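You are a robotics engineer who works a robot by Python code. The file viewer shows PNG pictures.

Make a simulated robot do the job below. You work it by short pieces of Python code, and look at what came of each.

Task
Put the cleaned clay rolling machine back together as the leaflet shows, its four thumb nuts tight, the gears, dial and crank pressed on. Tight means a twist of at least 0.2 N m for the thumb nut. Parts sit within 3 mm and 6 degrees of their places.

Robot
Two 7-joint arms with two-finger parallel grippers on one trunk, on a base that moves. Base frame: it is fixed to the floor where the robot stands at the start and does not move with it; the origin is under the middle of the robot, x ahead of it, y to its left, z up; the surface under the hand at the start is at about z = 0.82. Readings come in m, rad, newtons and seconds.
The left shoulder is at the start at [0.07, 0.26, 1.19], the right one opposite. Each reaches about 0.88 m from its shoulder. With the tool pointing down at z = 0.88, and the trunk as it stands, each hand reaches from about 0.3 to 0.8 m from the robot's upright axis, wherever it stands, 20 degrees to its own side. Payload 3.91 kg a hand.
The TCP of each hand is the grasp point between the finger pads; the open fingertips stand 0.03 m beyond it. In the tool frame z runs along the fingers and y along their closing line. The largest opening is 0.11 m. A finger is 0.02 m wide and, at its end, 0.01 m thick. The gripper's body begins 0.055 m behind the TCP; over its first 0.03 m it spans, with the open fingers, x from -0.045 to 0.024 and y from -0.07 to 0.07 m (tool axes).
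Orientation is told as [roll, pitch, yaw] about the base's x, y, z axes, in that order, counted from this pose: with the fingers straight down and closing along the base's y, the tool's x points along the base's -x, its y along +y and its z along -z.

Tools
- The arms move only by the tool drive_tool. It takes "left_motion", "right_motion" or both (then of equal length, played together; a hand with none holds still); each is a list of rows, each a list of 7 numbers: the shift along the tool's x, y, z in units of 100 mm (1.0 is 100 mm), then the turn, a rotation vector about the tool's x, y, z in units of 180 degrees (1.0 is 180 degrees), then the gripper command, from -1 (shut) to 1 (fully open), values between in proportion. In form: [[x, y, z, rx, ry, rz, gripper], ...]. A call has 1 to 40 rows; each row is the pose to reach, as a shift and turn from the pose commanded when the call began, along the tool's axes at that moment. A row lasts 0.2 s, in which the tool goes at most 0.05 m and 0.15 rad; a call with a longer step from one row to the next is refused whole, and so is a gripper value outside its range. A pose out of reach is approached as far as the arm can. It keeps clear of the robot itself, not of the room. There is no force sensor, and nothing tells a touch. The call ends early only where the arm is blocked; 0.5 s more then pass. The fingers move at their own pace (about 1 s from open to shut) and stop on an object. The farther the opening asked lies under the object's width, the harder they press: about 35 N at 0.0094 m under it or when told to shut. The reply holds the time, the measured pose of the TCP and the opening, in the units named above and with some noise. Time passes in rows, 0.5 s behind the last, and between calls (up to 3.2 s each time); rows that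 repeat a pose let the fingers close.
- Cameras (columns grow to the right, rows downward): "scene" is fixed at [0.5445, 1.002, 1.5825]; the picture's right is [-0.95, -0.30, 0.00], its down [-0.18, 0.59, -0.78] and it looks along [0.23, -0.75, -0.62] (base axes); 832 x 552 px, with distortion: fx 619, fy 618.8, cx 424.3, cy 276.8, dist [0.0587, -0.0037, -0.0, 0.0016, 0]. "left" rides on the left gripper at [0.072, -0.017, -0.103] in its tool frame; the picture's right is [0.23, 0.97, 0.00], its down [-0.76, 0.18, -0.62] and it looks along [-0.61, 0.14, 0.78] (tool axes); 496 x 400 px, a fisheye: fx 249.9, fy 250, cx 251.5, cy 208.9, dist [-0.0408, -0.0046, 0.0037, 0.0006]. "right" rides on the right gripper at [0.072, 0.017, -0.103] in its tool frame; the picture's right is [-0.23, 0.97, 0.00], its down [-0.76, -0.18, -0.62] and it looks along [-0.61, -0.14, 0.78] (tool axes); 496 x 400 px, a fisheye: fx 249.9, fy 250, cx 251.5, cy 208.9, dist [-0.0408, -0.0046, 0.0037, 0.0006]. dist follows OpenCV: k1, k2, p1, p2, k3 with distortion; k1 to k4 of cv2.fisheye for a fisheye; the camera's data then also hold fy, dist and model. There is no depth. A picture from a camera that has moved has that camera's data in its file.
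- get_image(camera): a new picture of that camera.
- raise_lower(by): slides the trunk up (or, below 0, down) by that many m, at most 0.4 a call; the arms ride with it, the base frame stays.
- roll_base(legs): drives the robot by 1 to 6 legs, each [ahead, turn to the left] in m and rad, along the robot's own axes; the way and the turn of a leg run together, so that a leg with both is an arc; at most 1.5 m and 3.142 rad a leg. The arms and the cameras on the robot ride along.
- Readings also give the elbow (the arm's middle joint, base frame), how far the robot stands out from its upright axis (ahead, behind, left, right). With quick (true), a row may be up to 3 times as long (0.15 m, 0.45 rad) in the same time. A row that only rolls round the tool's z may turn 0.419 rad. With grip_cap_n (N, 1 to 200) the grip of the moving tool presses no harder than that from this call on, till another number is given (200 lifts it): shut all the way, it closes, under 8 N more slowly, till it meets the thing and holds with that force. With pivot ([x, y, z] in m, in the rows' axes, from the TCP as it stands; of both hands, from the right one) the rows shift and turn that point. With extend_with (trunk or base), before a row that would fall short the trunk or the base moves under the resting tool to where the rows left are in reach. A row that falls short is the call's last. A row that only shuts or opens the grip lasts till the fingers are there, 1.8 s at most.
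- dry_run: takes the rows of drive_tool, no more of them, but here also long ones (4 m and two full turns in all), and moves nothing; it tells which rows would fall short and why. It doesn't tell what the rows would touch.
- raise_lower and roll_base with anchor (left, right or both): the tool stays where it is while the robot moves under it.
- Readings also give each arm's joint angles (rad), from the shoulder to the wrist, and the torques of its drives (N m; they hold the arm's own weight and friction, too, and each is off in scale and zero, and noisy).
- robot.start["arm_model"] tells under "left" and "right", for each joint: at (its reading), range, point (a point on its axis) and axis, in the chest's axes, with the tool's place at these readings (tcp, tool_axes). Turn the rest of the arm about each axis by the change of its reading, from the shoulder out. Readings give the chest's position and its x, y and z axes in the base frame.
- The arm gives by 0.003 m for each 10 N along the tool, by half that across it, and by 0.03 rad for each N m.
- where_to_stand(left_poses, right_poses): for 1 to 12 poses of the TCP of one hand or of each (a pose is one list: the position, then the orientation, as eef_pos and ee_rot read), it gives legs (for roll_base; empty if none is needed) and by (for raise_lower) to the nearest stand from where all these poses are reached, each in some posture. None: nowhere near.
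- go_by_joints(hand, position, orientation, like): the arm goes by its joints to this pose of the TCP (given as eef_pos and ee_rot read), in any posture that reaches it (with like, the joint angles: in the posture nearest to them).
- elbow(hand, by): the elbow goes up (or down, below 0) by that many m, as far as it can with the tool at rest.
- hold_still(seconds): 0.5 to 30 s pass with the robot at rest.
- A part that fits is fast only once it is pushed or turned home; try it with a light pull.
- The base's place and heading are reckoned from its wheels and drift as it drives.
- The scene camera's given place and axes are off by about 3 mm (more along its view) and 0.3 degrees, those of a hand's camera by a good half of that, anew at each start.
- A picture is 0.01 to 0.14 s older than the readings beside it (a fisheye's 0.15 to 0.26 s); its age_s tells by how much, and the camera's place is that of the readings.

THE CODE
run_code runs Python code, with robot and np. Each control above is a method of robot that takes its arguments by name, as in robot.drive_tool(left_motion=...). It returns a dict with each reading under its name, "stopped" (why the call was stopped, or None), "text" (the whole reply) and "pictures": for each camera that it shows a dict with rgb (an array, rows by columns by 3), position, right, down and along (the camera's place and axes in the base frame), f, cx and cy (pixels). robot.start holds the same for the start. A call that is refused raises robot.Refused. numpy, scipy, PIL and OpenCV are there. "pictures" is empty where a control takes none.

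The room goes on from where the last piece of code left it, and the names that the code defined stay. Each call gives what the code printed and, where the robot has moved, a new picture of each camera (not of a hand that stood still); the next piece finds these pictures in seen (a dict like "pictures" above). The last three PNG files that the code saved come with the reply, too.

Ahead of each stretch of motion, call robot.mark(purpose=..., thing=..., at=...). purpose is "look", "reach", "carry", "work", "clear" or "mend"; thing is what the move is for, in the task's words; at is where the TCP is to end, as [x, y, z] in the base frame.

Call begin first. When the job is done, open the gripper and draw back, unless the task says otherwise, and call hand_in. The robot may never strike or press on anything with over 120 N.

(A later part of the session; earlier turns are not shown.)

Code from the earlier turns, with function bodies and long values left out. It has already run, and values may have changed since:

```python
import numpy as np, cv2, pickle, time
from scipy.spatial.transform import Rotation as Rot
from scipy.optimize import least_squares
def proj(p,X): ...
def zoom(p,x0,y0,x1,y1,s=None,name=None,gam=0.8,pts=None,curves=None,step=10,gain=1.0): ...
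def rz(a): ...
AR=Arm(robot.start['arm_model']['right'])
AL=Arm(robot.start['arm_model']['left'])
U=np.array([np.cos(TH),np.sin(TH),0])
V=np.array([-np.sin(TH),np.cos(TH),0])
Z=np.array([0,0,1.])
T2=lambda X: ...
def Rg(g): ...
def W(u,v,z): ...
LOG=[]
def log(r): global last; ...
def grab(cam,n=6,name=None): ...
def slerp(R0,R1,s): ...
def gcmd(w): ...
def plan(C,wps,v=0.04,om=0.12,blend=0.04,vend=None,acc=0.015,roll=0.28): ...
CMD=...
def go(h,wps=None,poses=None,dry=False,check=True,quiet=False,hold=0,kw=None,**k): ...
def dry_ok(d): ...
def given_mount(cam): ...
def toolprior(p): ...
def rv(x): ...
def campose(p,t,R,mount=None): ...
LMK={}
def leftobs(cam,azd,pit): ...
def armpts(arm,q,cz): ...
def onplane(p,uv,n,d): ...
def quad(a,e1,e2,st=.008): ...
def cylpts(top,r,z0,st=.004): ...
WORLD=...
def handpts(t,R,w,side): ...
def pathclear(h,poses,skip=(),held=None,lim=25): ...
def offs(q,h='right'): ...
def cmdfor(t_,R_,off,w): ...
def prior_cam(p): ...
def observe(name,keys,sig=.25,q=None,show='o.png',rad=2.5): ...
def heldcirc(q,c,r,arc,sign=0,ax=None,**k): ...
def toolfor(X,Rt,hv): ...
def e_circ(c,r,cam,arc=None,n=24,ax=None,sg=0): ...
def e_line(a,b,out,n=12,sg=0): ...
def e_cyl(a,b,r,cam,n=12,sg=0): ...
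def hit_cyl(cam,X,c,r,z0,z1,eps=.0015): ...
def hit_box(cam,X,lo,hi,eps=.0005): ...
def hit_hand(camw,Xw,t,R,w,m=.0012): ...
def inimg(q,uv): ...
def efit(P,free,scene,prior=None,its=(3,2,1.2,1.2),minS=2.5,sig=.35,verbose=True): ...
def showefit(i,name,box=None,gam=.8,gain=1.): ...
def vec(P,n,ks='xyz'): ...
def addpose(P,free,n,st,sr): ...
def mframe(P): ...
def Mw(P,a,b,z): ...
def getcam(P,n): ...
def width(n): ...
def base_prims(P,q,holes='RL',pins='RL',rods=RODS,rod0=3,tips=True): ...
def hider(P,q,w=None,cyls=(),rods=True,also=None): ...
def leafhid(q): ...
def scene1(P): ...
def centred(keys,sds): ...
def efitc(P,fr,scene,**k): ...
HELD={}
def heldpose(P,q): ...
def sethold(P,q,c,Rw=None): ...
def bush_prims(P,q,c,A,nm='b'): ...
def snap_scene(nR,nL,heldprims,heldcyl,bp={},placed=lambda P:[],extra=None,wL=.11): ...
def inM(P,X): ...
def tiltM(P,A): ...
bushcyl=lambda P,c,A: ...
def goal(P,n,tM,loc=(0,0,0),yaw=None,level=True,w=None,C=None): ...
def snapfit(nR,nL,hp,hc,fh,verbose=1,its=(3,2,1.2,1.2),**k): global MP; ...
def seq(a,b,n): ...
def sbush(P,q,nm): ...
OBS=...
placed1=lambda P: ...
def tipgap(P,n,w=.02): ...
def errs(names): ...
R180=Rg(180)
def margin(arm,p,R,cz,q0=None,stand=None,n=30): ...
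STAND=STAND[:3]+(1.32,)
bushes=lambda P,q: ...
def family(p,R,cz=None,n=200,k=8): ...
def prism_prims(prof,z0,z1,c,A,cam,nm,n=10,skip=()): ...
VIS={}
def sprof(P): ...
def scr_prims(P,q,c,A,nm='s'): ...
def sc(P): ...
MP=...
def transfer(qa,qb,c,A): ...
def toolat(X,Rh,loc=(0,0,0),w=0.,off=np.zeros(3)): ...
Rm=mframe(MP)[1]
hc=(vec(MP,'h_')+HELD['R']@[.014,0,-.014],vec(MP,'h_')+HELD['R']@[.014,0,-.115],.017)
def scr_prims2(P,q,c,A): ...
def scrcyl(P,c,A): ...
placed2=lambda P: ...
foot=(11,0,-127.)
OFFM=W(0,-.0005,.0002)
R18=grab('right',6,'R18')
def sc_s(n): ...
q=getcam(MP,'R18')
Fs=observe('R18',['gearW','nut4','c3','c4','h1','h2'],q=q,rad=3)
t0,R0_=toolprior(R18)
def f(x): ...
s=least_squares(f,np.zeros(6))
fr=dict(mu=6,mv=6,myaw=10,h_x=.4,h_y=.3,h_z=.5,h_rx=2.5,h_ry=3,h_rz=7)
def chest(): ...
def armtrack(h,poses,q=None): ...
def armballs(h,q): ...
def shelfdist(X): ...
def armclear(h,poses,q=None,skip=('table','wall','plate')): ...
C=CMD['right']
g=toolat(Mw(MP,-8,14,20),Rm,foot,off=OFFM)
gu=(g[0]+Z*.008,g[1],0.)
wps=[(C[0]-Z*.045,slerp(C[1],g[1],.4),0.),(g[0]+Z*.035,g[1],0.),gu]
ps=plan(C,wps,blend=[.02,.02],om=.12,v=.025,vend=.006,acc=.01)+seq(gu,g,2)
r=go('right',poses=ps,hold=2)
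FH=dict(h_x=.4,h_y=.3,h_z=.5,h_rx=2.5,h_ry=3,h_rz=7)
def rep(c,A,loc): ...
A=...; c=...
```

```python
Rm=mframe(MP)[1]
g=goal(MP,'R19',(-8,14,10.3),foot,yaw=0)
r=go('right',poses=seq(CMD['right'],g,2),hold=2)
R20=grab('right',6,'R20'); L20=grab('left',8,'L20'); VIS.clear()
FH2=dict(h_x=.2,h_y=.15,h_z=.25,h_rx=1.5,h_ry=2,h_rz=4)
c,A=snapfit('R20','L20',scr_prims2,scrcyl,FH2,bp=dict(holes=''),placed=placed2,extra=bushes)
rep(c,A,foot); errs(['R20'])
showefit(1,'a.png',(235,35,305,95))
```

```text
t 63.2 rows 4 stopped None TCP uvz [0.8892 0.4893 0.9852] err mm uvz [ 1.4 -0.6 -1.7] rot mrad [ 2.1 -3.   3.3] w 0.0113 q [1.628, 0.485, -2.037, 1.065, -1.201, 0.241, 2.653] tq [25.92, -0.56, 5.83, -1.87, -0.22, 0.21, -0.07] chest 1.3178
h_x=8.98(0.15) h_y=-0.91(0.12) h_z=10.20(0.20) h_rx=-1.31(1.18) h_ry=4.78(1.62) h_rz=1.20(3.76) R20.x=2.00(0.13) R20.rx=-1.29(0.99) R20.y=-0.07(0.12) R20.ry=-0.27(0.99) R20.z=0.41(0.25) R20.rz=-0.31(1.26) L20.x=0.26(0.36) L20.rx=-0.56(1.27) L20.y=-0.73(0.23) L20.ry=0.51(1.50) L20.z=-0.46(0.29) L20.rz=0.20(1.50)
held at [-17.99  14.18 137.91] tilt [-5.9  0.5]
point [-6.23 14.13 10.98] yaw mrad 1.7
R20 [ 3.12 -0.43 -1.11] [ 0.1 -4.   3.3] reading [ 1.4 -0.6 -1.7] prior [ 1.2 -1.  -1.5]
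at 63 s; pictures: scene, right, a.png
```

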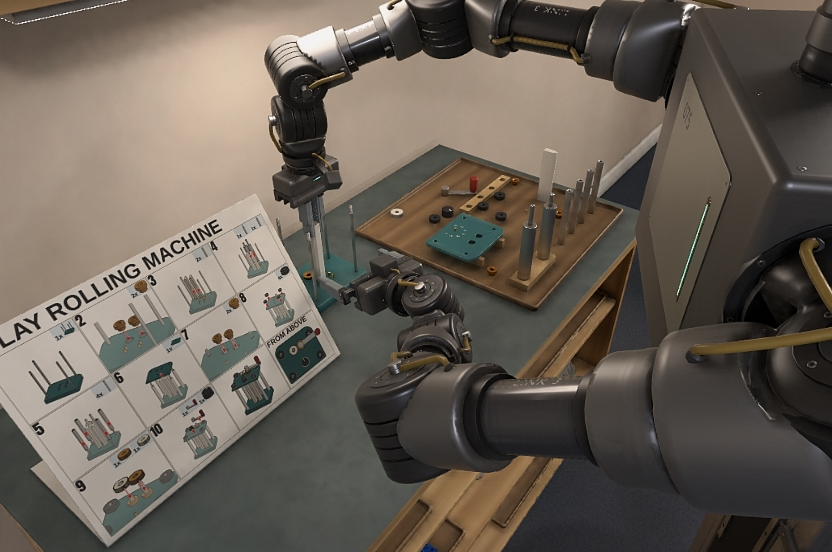

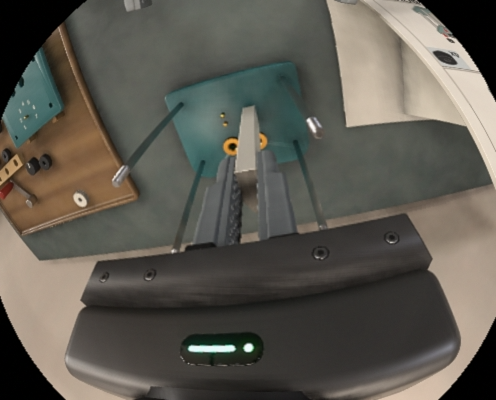

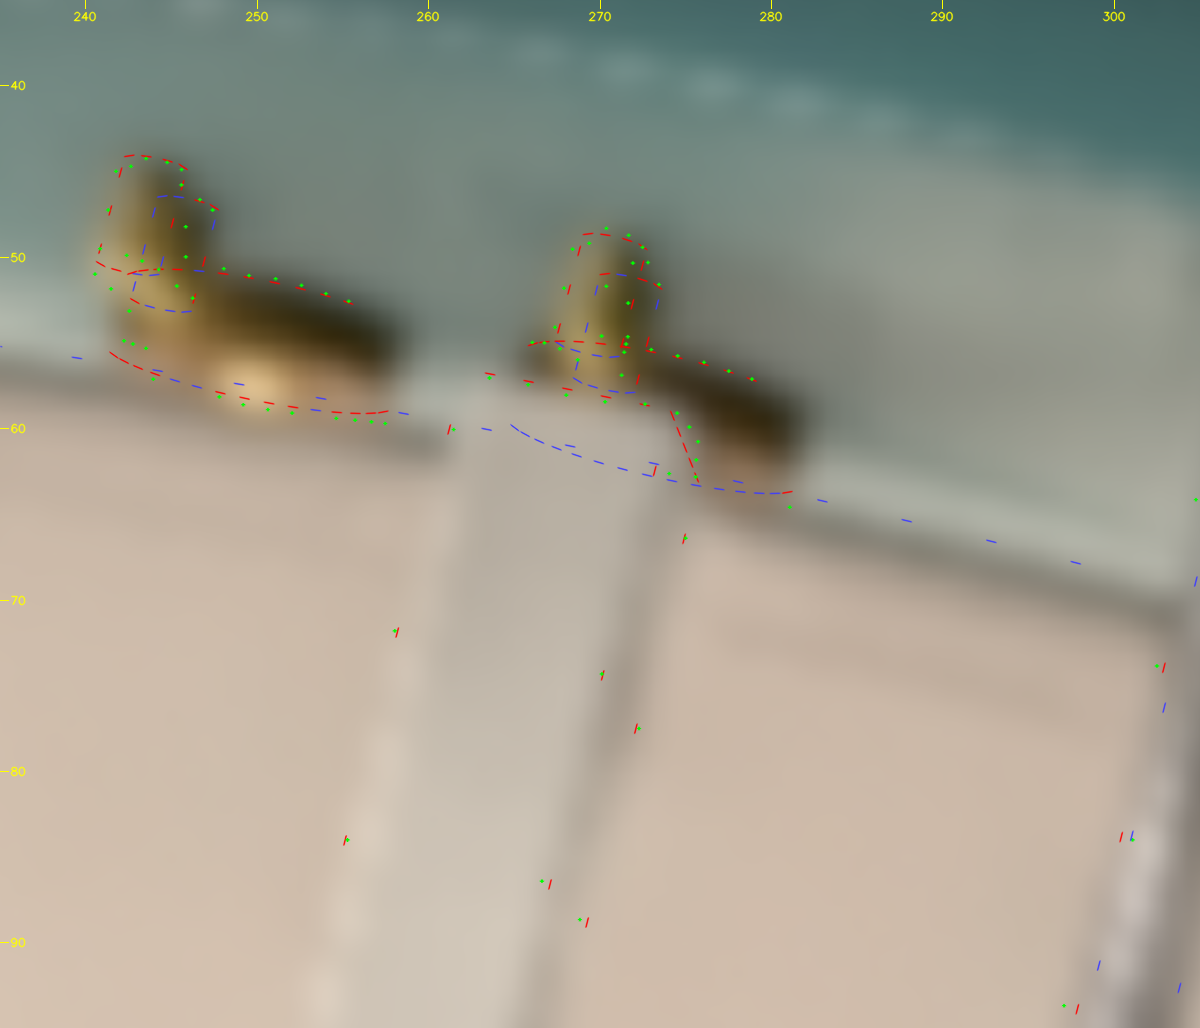

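```python
g1=goal(MP,'R20',(-8,14,10.),foot,level=False); g2=goal(MP,'R20',(-8,14,5.5),foot,level=False)
r=go('right',poses=[g1,g1]+seq(g1,g2,2),hold=2)
R21=grab('right',6,'R21'); L21=grab('left',8,'L21'); VIS.clear()
c,A=snapfit('R21','L21',scr_prims2,scrcyl,dict(FH2,h_z=.6,h_ry=5),bp=dict(holes=''),placed=placed2,extra=bushes)
rep(c,A,foot); errs(['R21'])
showefit(1,'a.png',(235,35,305,95))
```

```text
t 64.7 rows 6 stopped None TCP uvz [0.8887 0.4901 0.9798] err mm uvz [ 2.7  0.3 -1.6] rot mrad [-3.9 -2.8  2.3] w 0.0113 q [1.62, 0.478, -2.04, 1.059, -1.196, 0.237, 2.658] tq [26.42, -1.46, 6.43, -1.59, 0.21, 0.38, -0.07] chest 1.3178
h_x=8.99(0.16) h_y=-0.99(0.11) h_z=9.95(0.28) h_rx=-1.79(1.18) h_ry=4.83(2.24) h_rz=0.99(3.76) R21.x=1.09(0.11) R21.rx=-1.30(0.89) R21.y=-0.10(0.09) R21.ry=-0.13(0.90) R21.z=0.12(0.19) R21.rz=-0.51(1.11) L21.x=-0.57(0.41) L21.rx=-0.55(1.32) L21.y=-2.18(0.29) L21.ry=0.19(1.54) L21.z=0.11(0.30) L21.rz=-0.52(1.51)
held at [-19.54  14.8  132.5 ] tilt [-5.   5.9]
point [-7.9  14.06  5.56] yaw mrad 0.7
R21 [ 3.37  0.44 -1.3 ] [-4.8 -3.1  2.5] reading [ 2.7  0.3 -1.6] prior [ 2.3  0.2 -1.4]
at 65 s; pictures: scene, right, a.png
```

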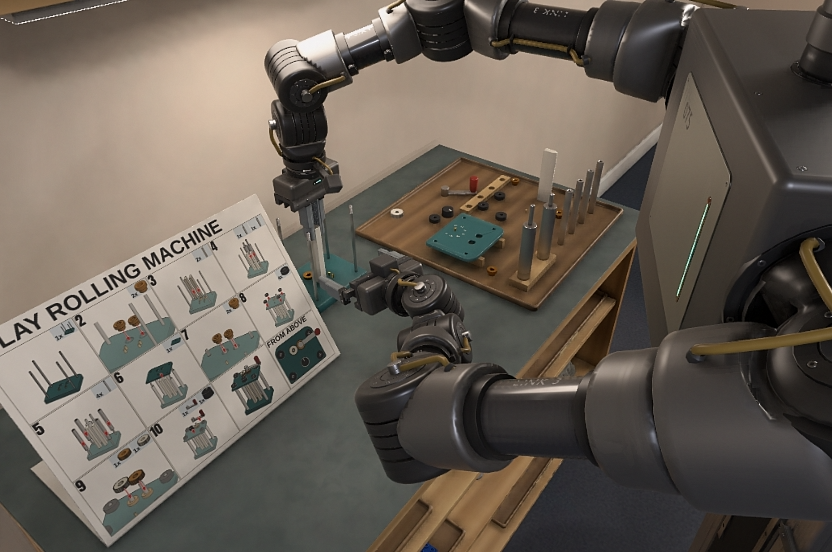

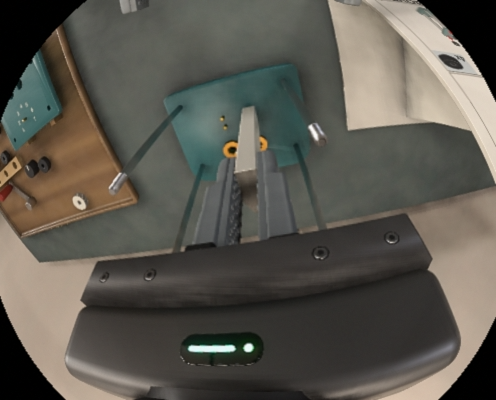

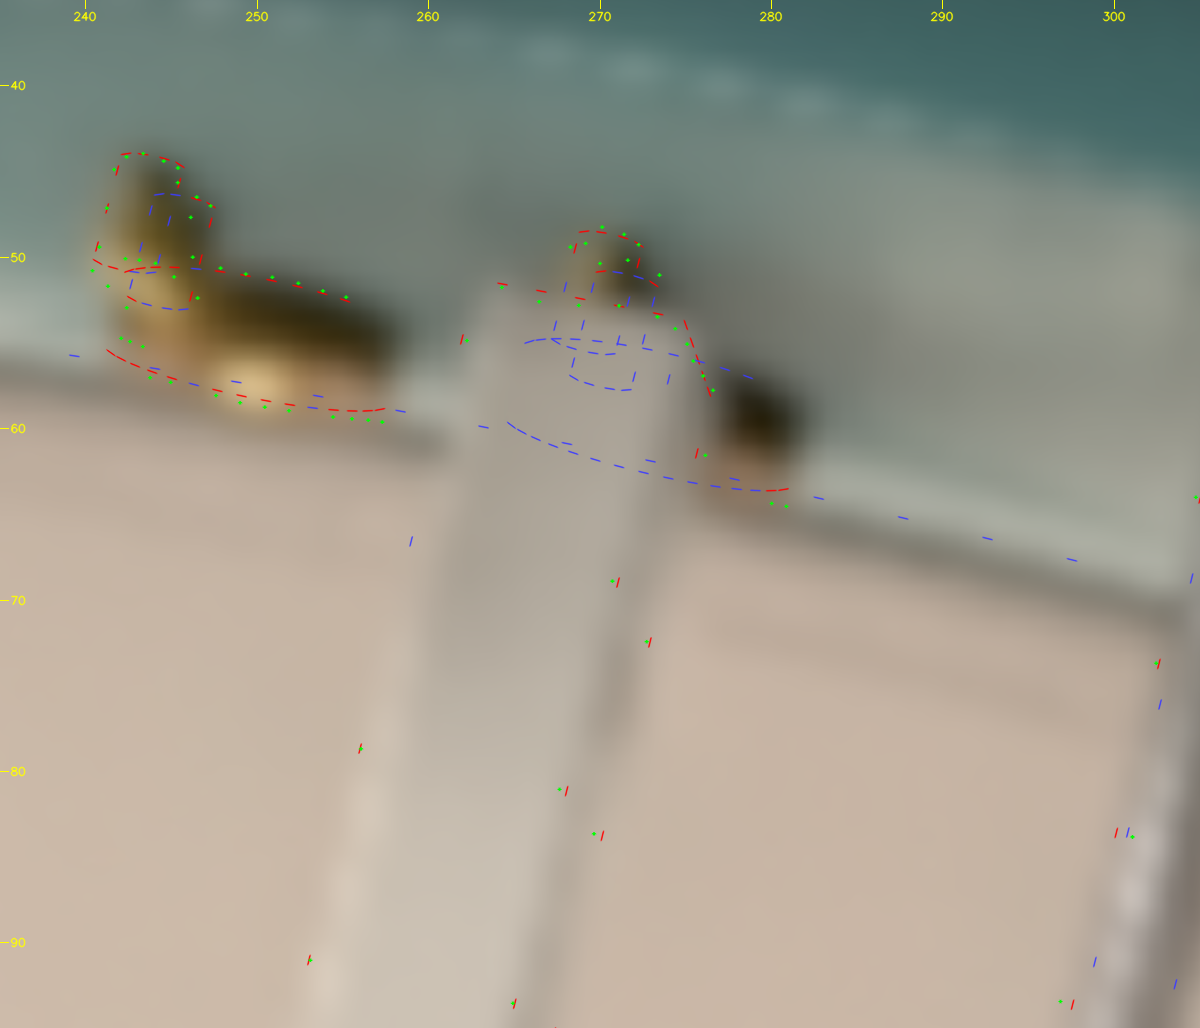

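```python
C=CMD['right']; g=(C[0]-Z*.0068-V*.0003,C[1],0.)
r=go('right',poses=seq(C,g,3),hold=2)
R22=grab('right',6,'R22'); L22=grab('left',8,'L22'); VIS.clear()
c,A=snapfit('R22','L22',scr_prims2,scrcyl,dict(FH2,h_z=.6,h_ry=5),bp=dict(holes='',pins='R'),placed=placed2,extra=bushes)
rep(c,A,foot); errs(['R22'])
showefit(1,'a.png',(235,35,305,95))
```

```text
t 66.0 rows 5 stopped None TCP uvz [0.8883 0.491  0.9744] err mm uvz [ 2.3  1.5 -0.2] rot mrad [-1.9 -1.8  2.3] w 0.0113 q [1.607, 0.478, -2.039, 1.054, -1.187, 0.232, 2.655] tq [24.49, -0.93, 5.65, -1.27, 0.21, 0.29, -0.09] chest 1.3178
h_x=9.07(0.16) h_y=-1.11(0.11) h_z=9.67(0.29) h_rx=-2.81(1.17) h_ry=4.88(2.26) h_rz=0.63(3.77) R22.x=1.03(0.10) R22.rx=-2.50(0.95) R22.y=-0.81(0.10) R22.ry=-1.48(0.87) R22.z=0.32(0.20) R22.rz=-0.19(1.07) L22.x=0.30(0.36) L22.rx=-0.32(1.28) L22.y=-0.09(0.23) L22.ry=0.13(1.53) L22.z=-0.33(0.29) L22.rz=0.24(1.49)
held at [-20.16  14.85 127.45] tilt [-5.5  5.1]
point [-8.47 14.2   0.51] yaw mrad 0.1
R22 [2.83 0.9  0.17] [-3.  -3.6  2.3] reading [ 2.3  1.5 -0.2] prior [ 1.6  1.3 -0.1]
at 66 s; pictures: scene, right, a.png
```

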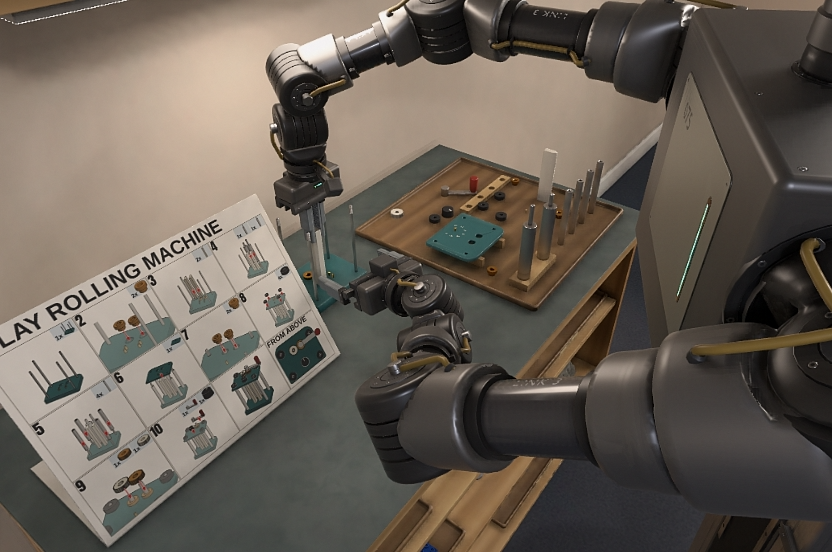

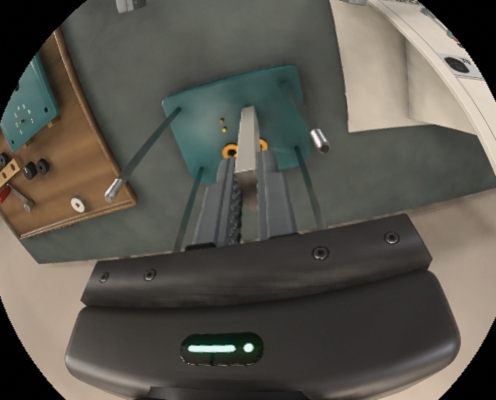

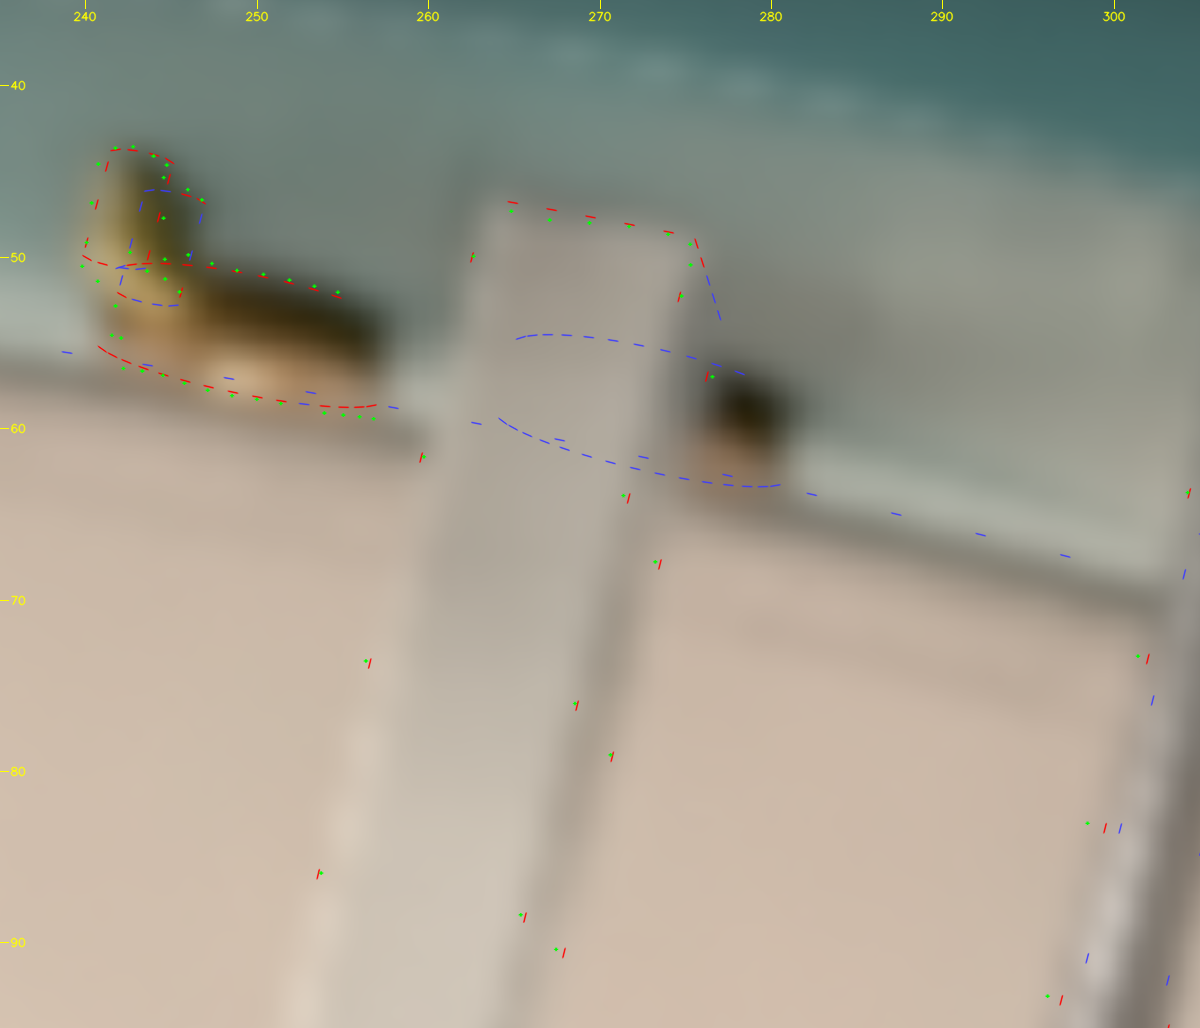

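```python
C=CMD['right']; CMD['right']=C=(C[0]+W(.0022,.0002,-.0013),C[1],C[2]); OFFM=np.zeros(3)
def scrpts(b): return np.concatenate([quad(Mw(MP,-19,b-6,z),Rm[:,0]*.03,Rm[:,1]*.012,.004) for z in np.r_[np.arange(5,127,10),127]])
WORLD['scrL']=scrpts(14)
Cs=(C[0]+Z*.0008,C[1],0.02)
Rs=rz(-0.008)@R180; g=(W(.6995,-.0522,.951-.020+.031+.001),Rs,0.03)
wps=[(np.r_[C[0][:2],1.04],C[1],.024),(W(.87,.36,1.04),Rg(45),.03),(W(.78,.13,1.0),Rg(135),.03),(g[0]+Z*.035,Rs,.03),g]
ps=[Cs]+plan(Cs,wps,blend=[.02,.06,.1,.015],om=.145,v=.042); ps=ps+[(g[0],g[1],0.)]
print(len(ps),pathclear('right',ps,skip=('table',)),armclear('right',ps)); go('right',poses=ps,dry=True)
```

```text
29 {'NL': (18.0, 'finger', 2), 'scrL': (2.7, 'finger', 0), 'NR': (21.9, 'finger', 7), 'scr2': (8.1, 'finger', 26)} {'shelf': (33.2, 1, 3), 'qend': [1.96, 1.74, -2.2, 1.31, -1.32, -0.0, -1.53], 'ikerr': np.float64(0.0001)}
29 rows: right hand would fall short: row 26, 27, 28, 29 (row 26: joint 5, 7 at its end (1 is at the shoulder); short by 0.007 m and 1.763 rad; another posture of the arm reaches the last pose; with extend_with the robot looks for a place from which the rows are in reach)
at 66 s; pictures: scene
```

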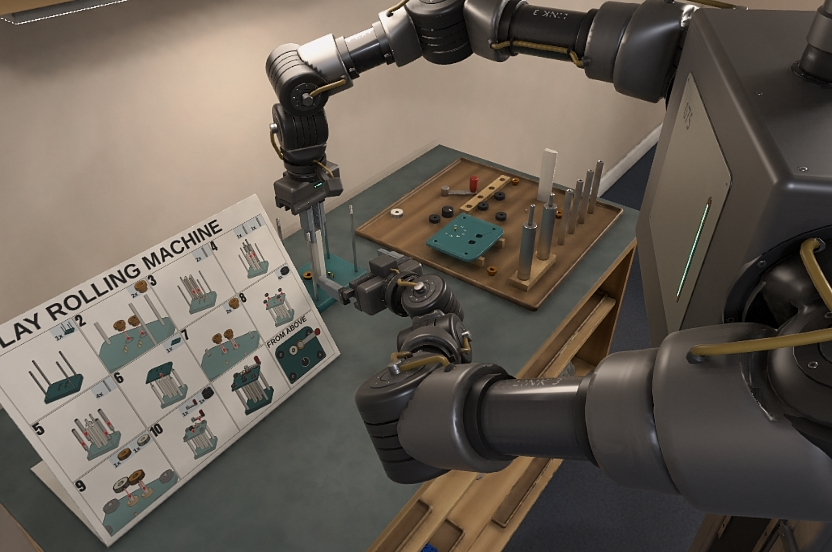

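```python
def torows(C,poses):
    out=[]; prev=np.zeros(3)
    for p,R,w in poses:
        v=Rot.from_matrix(C[1].T@R).as_rotvec(); n=np.linalg.norm(v)
        if n>1e-6: v=min([v*(1+2*np.pi*k/n) for k in (-1,0,1)],key=lambda c:np.linalg.norm(c-prev))
        prev=v; out.append([float(x) for x in np.r_[C[1].T@(p-C[0])*10,v/np.pi,gcmd(w)]])
    return out
d=go('right',poses=ps,dry=True)
if dry_ok(d):
    robot.mark(purpose='clear',thing='first scraper',at=[float(x) for x in wps[0][0]])
    r=go('right',poses=[Cs])
    robot.mark(purpose='reach',thing='second scraper',at=[float(x) for x in g[0]])
    r=go('right',poses=ps[1:-1],hold=1)
    R23=grab('right',6,'R23'); zoom(R23,190,80,320,230,name='a.png')
```

```text
29 rows: every row is in reach
t 66.9 rows 1 stopped None TCP uvz [0.8885 0.491  0.9744] err mm uvz [0.3 1.3 0.3] rot mrad [ 0.1 -1.9  2.3] w 0.0203 q [1.632, 0.476, -2.086, 1.073, -1.157, 0.26, 2.679] tq [24.86, -0.53, 5.63, -1.72, -0.2, 0.08, -0.08] chest 1.3152
t 73.1 rows 28 stopped None TCP uvz [ 0.6976 -0.0525  0.9627] err mm uvz [-1.9 -0.3 -0.3] rot mrad [1.  2.  0.8] w 0.0294 q [1.539, 1.712, -1.904, 1.344, -1.22, 0.087, -1.477] tq [4.94, 0.66, 6.75, -0.23, -0.27, 0.08, -0.03] chest 1.3175
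at 73 s; pictures: scene, right, a.png
```

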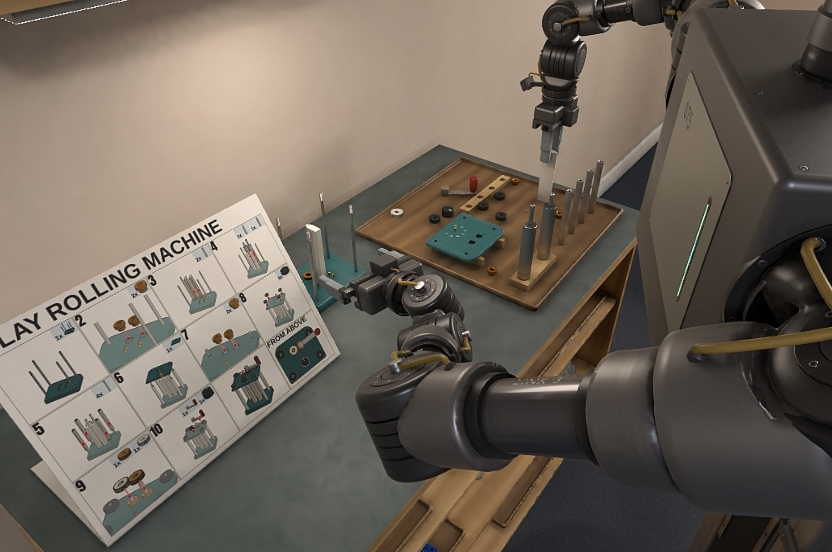

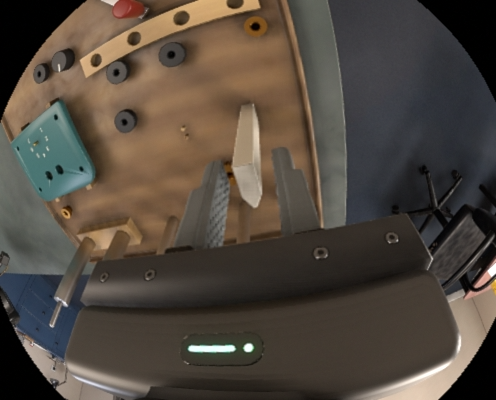

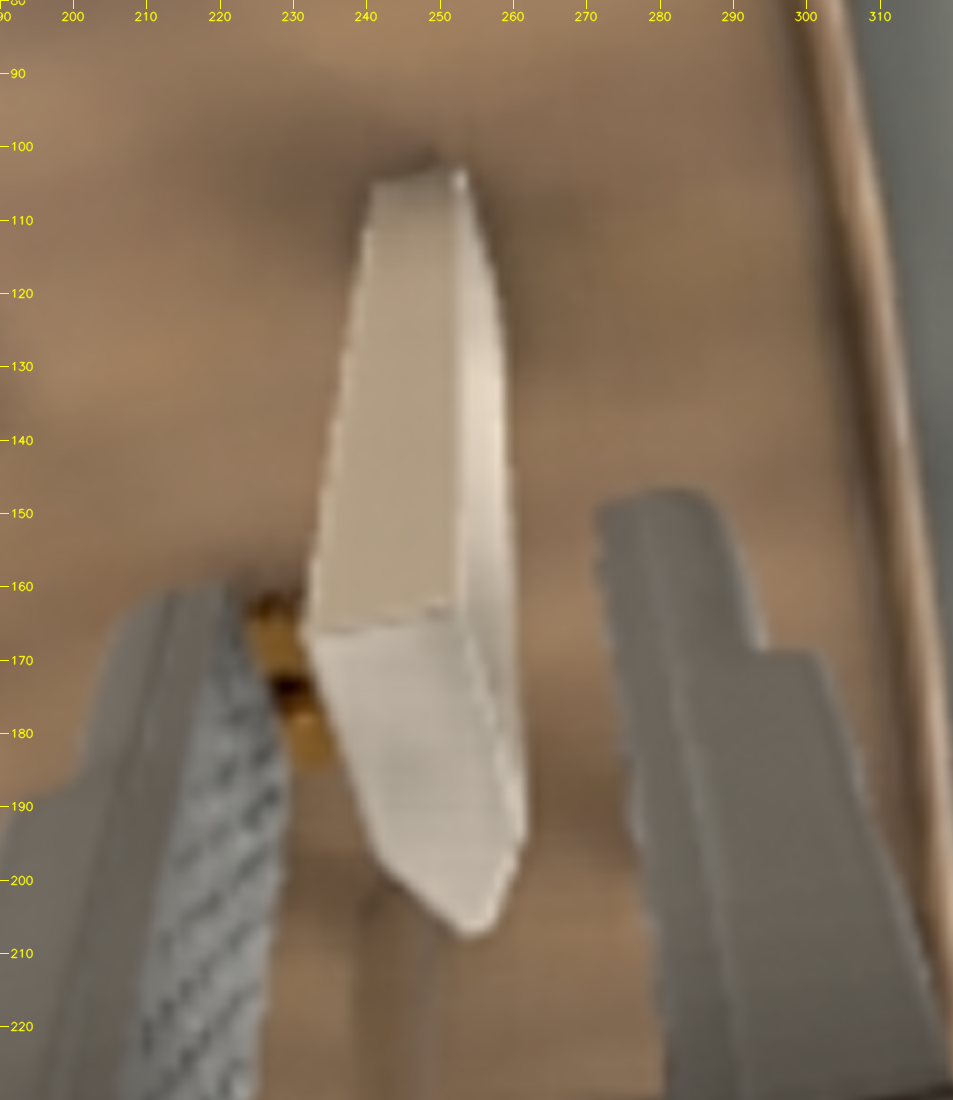

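```python
C=CMD['right']
r=go('right',poses=[(C[0],C[1],0.)],kw=dict(grip_cap_n=22))
R24=grab('right',6,'R24'); addpose(MP,{},'R24',1,1); VIS.clear()
MP.update(h_x=11.9,h_y=-.8,h_z=11.8,h_rx=0.,h_ry=0.,h_rz=0.)
def sc(P):
    q=getcam(P,'R24'); c,A=heldpose(P,q); return [(q,scr_prims(P,q,c,A),lambda nm,X:hit_hand(q['position'],X,*q['T'],.0113,.0004))]
MP=efit(MP,dict(h_x=2,h_y=.5,h_z=2,h_rx=5,h_ry=5,h_rz=8),sc,its=(4,2.5,1.5,1.2),verbose=2); showefit(0,'a.png')
c,A=heldpose(MP,getcam(MP,'R24')); print(T2(c),tiltM(MP,A))
del WORLD['scr2']
C=CMD['right']; hc=(vec(MP,'h_')+HELD['R']@[.014,0,-.014],vec(MP,'h_')+HELD['R']@[.014,0,-.115],.017)
g=toolat(Mw(MP,-8,-14,15),Rm,foot); gu=(g[0]+Z*.008,g[1],0.)
wps=[(C[0]+Z*.05,C[1],0.),(W(.80,.13,1.02),Rg(135),0.),(W(.885,.36,1.025),Rg(35),0.),(g[0]+Z*.032,g[1],0.),gu]
ps=plan(C,wps,blend=[.025,.08,.06,.015],om=.145,v=.04,vend=.006)+seq(gu,g,2)
print(len(ps),pathclear('right',ps,held=hc,skip=('table',),lim=30),armclear('right',ps)); go('right',poses=ps,dry=True)
```

```text
t 74.8 rows 1 stopped None TCP uvz [ 0.6975 -0.0531  0.9629] err mm uvz [-2.  -0.9 -0.1] rot mrad [1.  4.  0.8] w 0.0113 q [1.538, 1.707, -1.902, 1.339, -1.222, 0.089, -1.478] tq [4.12, -0.32, 6.9, -0.3, -0.11, 0.16, -0.04] chest 1.3175
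h_x=10.97(0.54) h_y=-0.73(0.24) h_z=12.33(0.98) h_rx=-3.63(2.30) h_ry=2.14(2.96) h_rz=2.37(6.57)
   sv0:10/-0.09/0.16 st1:4/0.13/0.13 sb4:5/-0.07/0.13 sv4:5/-0.12/0.16 st5:5/0.05/0.06 sb5:5/0.06/0.19 sv5:10/0.22/0.33
[ 0.7087 -0.0516  0.9505] [-0.8911 -0.7786]
28 {'plate': (24.8, 'held', 8), 'NR': (10.6, 'held', 22), 'FR': (23.4, 'held', 22), 'scrL': (4.6, 'held', 25)} {'shelf': (39.6, 1, 20), 'qend': [1.5, 0.57, -1.68, 1.01, -1.41, 0.03, 2.48], 'ikerr': np.float64(0.0001)}
28 rows: every row is in reach
at 75 s; pictures: scene, right, a.png
```

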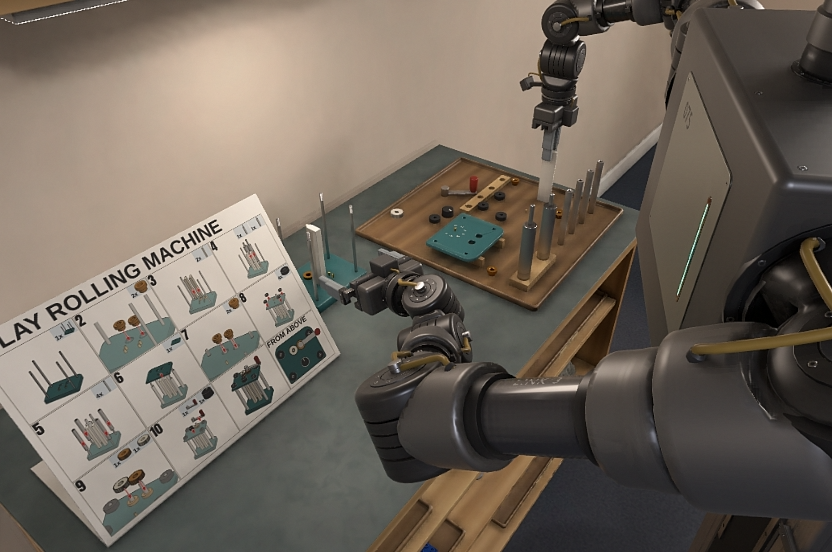

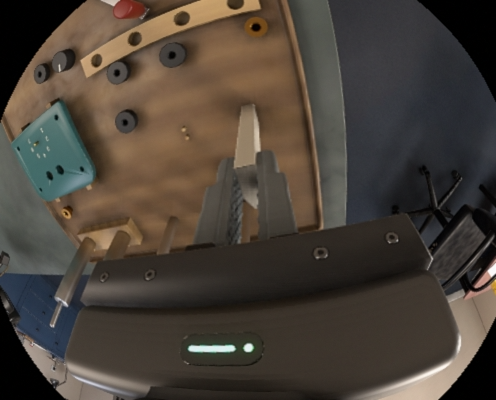

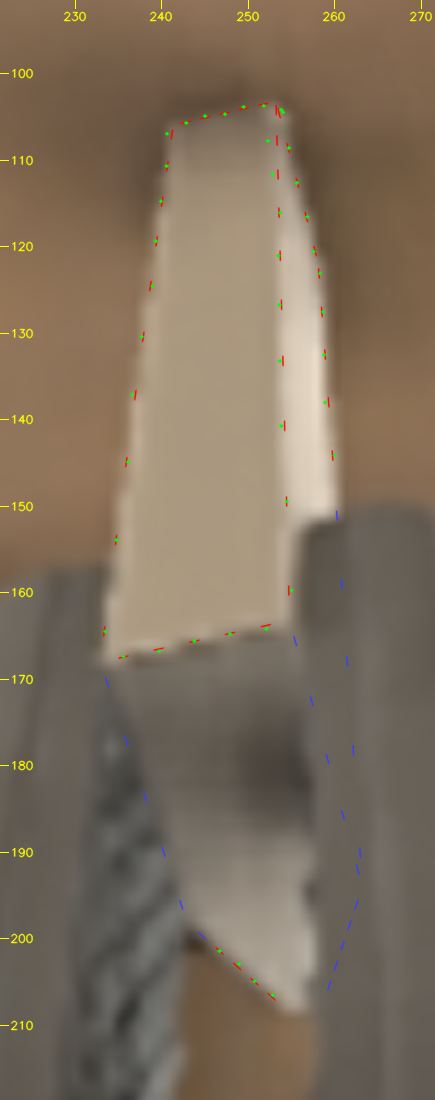

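```python
src=open('lib3.py').read().replace("vend=None,acc=0.015,roll=0.28","vend=None,acc=0.015,v0=None,slow=None").replace("np.sqrt((acc*.3)**2+2*acc*ss)","np.sqrt((v0 or acc*.3)**2+2*acc*ss)")
src=src.replace("    tt=np.r_[0,","    if slow is not None: vv=np.minimum(vv,np.sqrt(slow[1]**2+2*acc*.7*np.maximum(T-slow[0]-ss,0)))\n    tt=np.r_[0,")
src=src[:src.index('def torows')]; exec(src)
g=toolat(Mw(MP,-8,-14,14),Rm,foot); gu=(g[0]+Z*.008,g[1],0.)
wps=[(C[0]+Z*.05,C[1],0.),(W(.80,.13,1.02),Rg(130),0.),(W(.892,.355,1.022),Rg(25),0.),(g[0]+Z*.032,g[1],0.),gu]
ps=plan(C,wps,blend=[.025,.08,.05,.015],om=.145,v=.04,vend=.006,slow=(.10,.022))+seq(gu,g,2)
print(len(ps),pathclear('right',ps,held=hc,skip=('table',),lim=30),armclear('right',ps))
robot.mark(purpose='carry',thing='second scraper to the right pair of pins',at=[float(x) for x in g[0]-Z*.014])
r=go('right',poses=ps,hold=2)
R25=grab('right',6,'R25'); L25=grab('left',8,'L25'); VIS.clear()
def scrcylM(P,b): return [('scr',Mw(P,a,b,0),.0085,P['mz']*1e-3,P['mz']*1e-3+.128) for a in (-14,-5,4)]
placed3=lambda P:placed2(P)+scrcylM(P,14)
c,A=snapfit('R25','L25',scr_prims2,scrcyl,dict(FH,h_z=1),bp=dict(holes='',pins='R'),placed=placed3,extra=bushes,verbose=2)
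rep(c,A,foot); errs(['R25'])
showefit(1,'a.png',(215,30,305,110)); showefit(0,'b.png',(150,30,350,230))
```

```text
30 {'plate': (24.5, 'held', 8), 'NR': (13.5, 'held', 24), 'FR': (20.7, 'held', 24), 'scrL': (4.6, 'held', 26)} {'shelf': (40.6, 1, 23), 'qend': [1.5, 0.57, -1.68, 1.0, -1.41, 0.02, 2.48], 'ikerr': np.float64(0.0001)}
t 82.0 rows 32 stopped None TCP uvz [0.8909 0.4602 0.9903] err mm uvz [-0.6 -0.8 -0.7] rot mrad [ 0.4  4.5 -0.1] w 0.0113 q [1.616, 0.559, -1.974, 1.087, -1.246, 0.206, 2.594] tq [25.47, -0.62, 6.24, -1.13, -0.31, 0.2, -0.06] chest 1.319
h_x=11.06(0.22) h_y=-0.77(0.15) h_z=11.81(0.34) h_rx=-3.85(1.67) h_ry=3.17(2.06) h_rz=-0.72(6.06) R25.x=2.36(0.10) R25.rx=-0.29(0.98) R25.y=0.43(0.11) R25.ry=-2.49(0.97) R25.z=-0.64(0.22) R25.rz=-0.59(1.17) L25.x=-0.22(0.33) L25.rx=-0.16(1.27) L25.y=-1.41(0.23) L25.ry=0.15(1.54) L25.z=0.10(0.28) L25.rz=0.06(1.49)
   rodNR:28/0.13/0.13 thrNR:8/-0.72/0.72 tipNR:10/-0.22/0.22 footNR:3/-0.02/0.04 rodNL:23/0.09/0.20 thrNL:7/0.08/0.27 tipNL:9/-0.17/0.40 footNL:3/-0.19/0.19 footFR:3/0.05/0.17 rodFL:27/0.04/0.11 footFL:3/-0.09/0.09 eN:14/-0.12/0.12 eF:1/0.20/0.20 eR:12/0.16/0.16 eL:11/0.42/0.42 srightv0:9/0.10/0.23 srightt1:4/0.56/0.56 srightb4:5/0.01/0.04 srightv4:5/0.38/0.38 srightt5:4/0.20/0.27 srightb5:5/-0.03/0.03 srightv5:10/0.14/0.28 b1top:3/0.06/0.06 b1fl:4/0.98/0.98 b2top:1/-0.08/0.08 b2fl:2/0.49/0.49
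   rodNR:24/-0.18/0.19 tipNR:3/0.38/0.38 footNR:3/0.09/0.09 rodNL:28/-0.10/0.18 tipNL:3/-0.03/0.27 footNL:3/-0.07/0.07 rodFR:23/-0.05/0.13 tipFR:3/0.12/0.12 footFR:3/-0.07/0.07 pinfR1:2/-0.12/0.26 pinsR1:1/0.36/0.36 pintR1:1/-1.02/1.02 pinfR2:4/-0.05/0.22 pinsR2:6/-0.28/0.33 pintR2:2/-0.69/0.69 eN:14/-0.01/0.10 eR:10/-0.01/0.09 sleftv0:7/0.30/0.70 sleftb4:5/0.12/0.12 sleftv4:8/0.39/0.39 sleftt5:5/-0.35/0.51 sleftb5:5/-0.05/0.25 sleftv5:10/-0.24/0.24 b1top:4/-0.51/0.51 b1fl:10/-0.08/0.23 b2top:3/-0.61/0.61
held at [-18.13 -13.52 140.79] tilt [ 2.4 -1.3]
point [ -7.44 -13.39  13.76] yaw mrad -2.6
R25 [ 0.99  0.49 -0.75] [1.5 1.4 0.5] reading [-0.6 -0.8 -0.7] prior [-1.1 -0.7 -0.1]
at 82 s; pictures: scene, right, a.png, b.png
```

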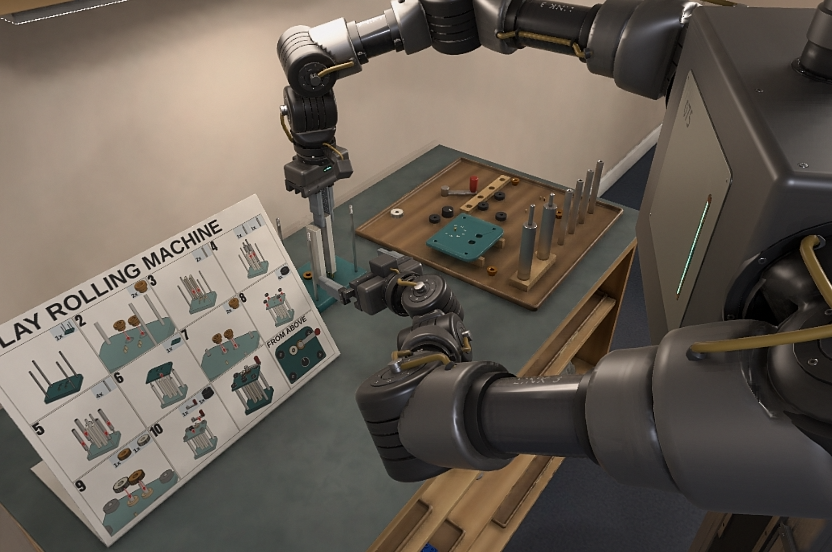

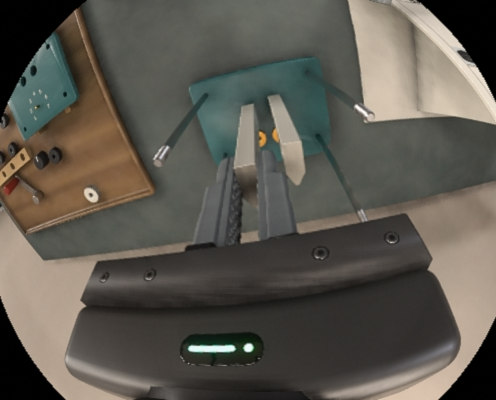

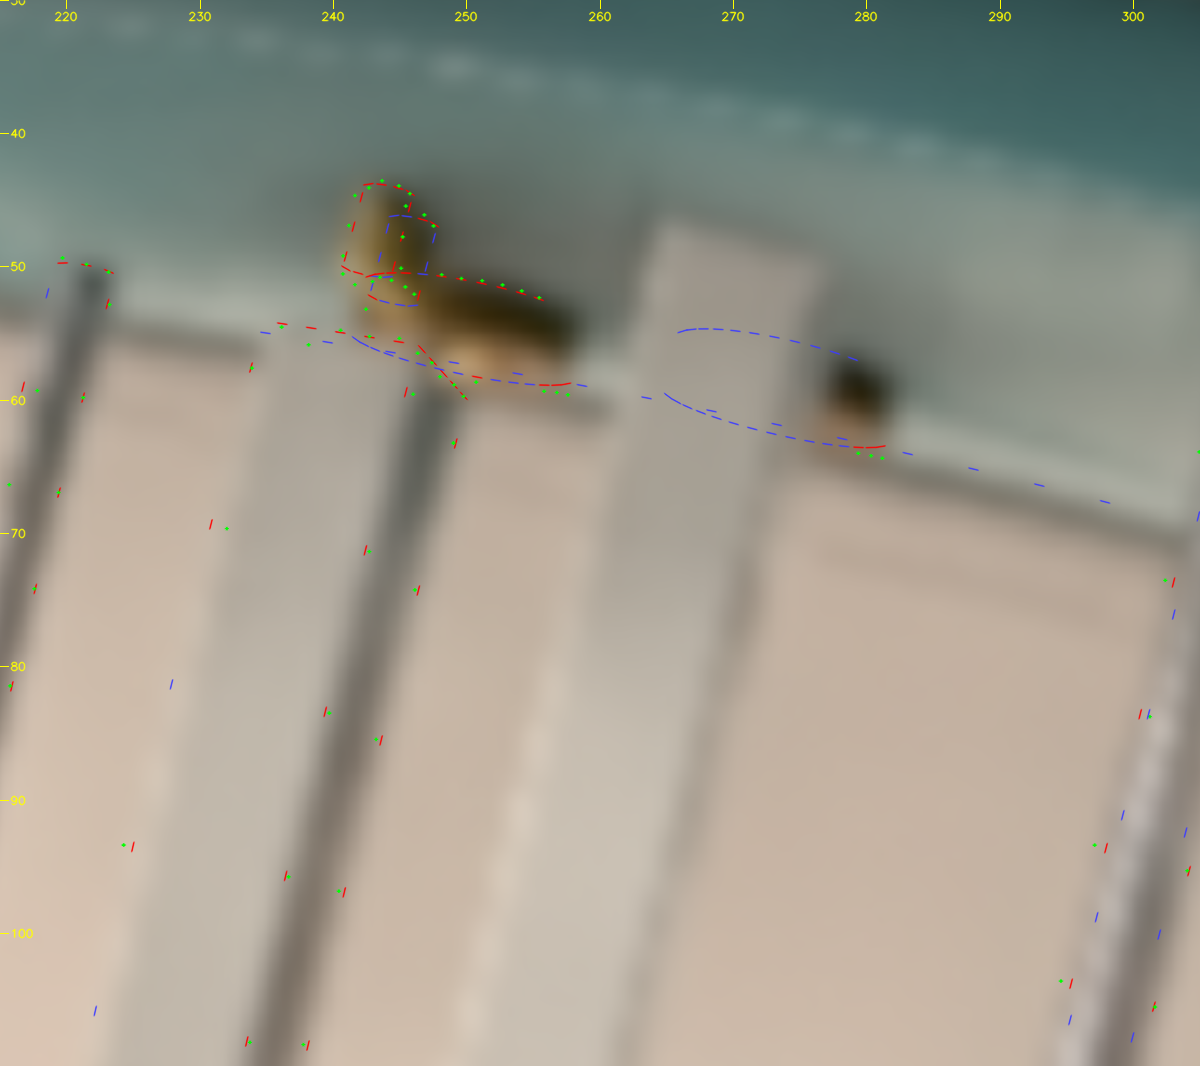

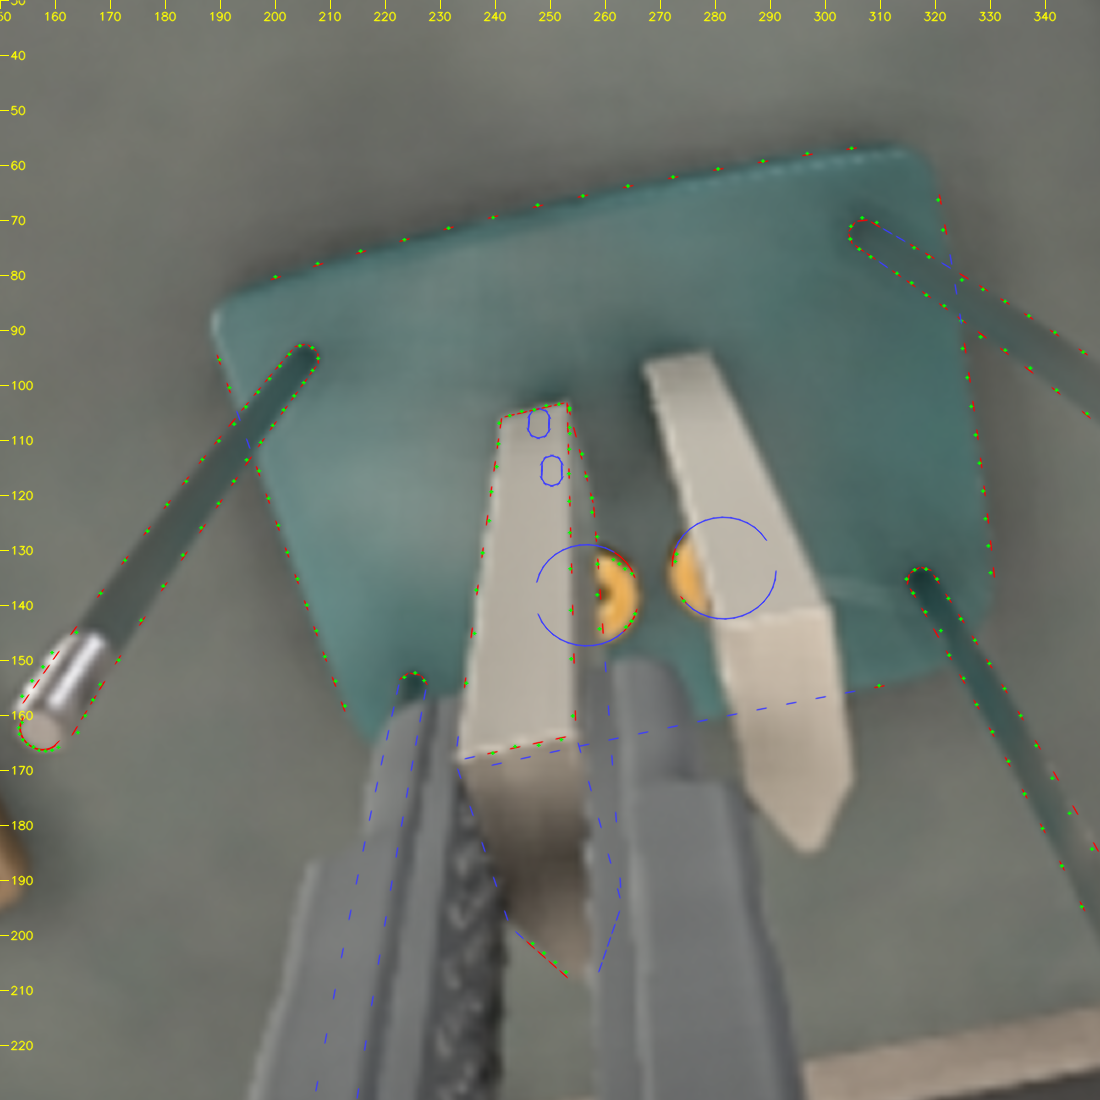

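```python
g1=goal(MP,'R25',(-8.2,-13.95,10.5),foot,level=False); g2=goal(MP,'R25',(-8.2,-13.95,5.),foot,level=False)
r=go('right',poses=[g1]+seq(g1,g2,2),hold=2)
R26=grab('right',6,'R26'); L26=grab('left',8,'L26'); VIS.clear()
c,A=snapfit('R26','L26',scr_prims2,scrcyl,dict(FH2,h_z=.6,h_ry=5),bp=dict(holes='',pins='R'),placed=placed3,extra=bushes)
rep(c,A,foot); errs(['R26'])
showefit(1,'a.png',(215,30,305,90))
```

```text
t 83.1 rows 5 stopped None TCP uvz [0.8912 0.4595 0.9827] err mm uvz [ 0.5 -1.   0.5] rot mrad [5.3 3.4 0.9] w 0.0113 q [1.597, 0.559, -1.972, 1.08, -1.23, 0.199, 2.59] tq [25.01, -0.32, 5.91, -1.09, -0.31, 0.01, 0.0] chest 1.319
h_x=11.05(0.16) h_y=-0.74(0.10) h_z=11.61(0.28) h_rx=-3.87(1.16) h_ry=4.10(2.25) h_rz=-1.39(3.77) R26.x=0.86(0.09) R26.rx=-1.85(1.00) R26.y=0.39(0.09) R26.ry=-1.36(0.97) R26.z=-0.65(0.17) R26.rz=-1.29(1.06) L26.x=0.12(0.34) L26.rx=-0.54(1.28) L26.y=-1.44(0.24) L26.ry=0.16(1.58) L26.z=-0.00(0.28) L26.rz=-0.07(1.49)
held at [-19.12 -14.82 132.45] tilt [ 4.2 -3.3]
point [ -8.65 -14.44   5.41] yaw mrad -3.8
R26 [ 0.75 -0.3  -0.52] [ 3.6  2.2 -0.1] reading [ 0.5 -1.   0.5] prior [ 0.1 -0.9  0.1]
at 83 s; pictures: scene, right, a.png
```

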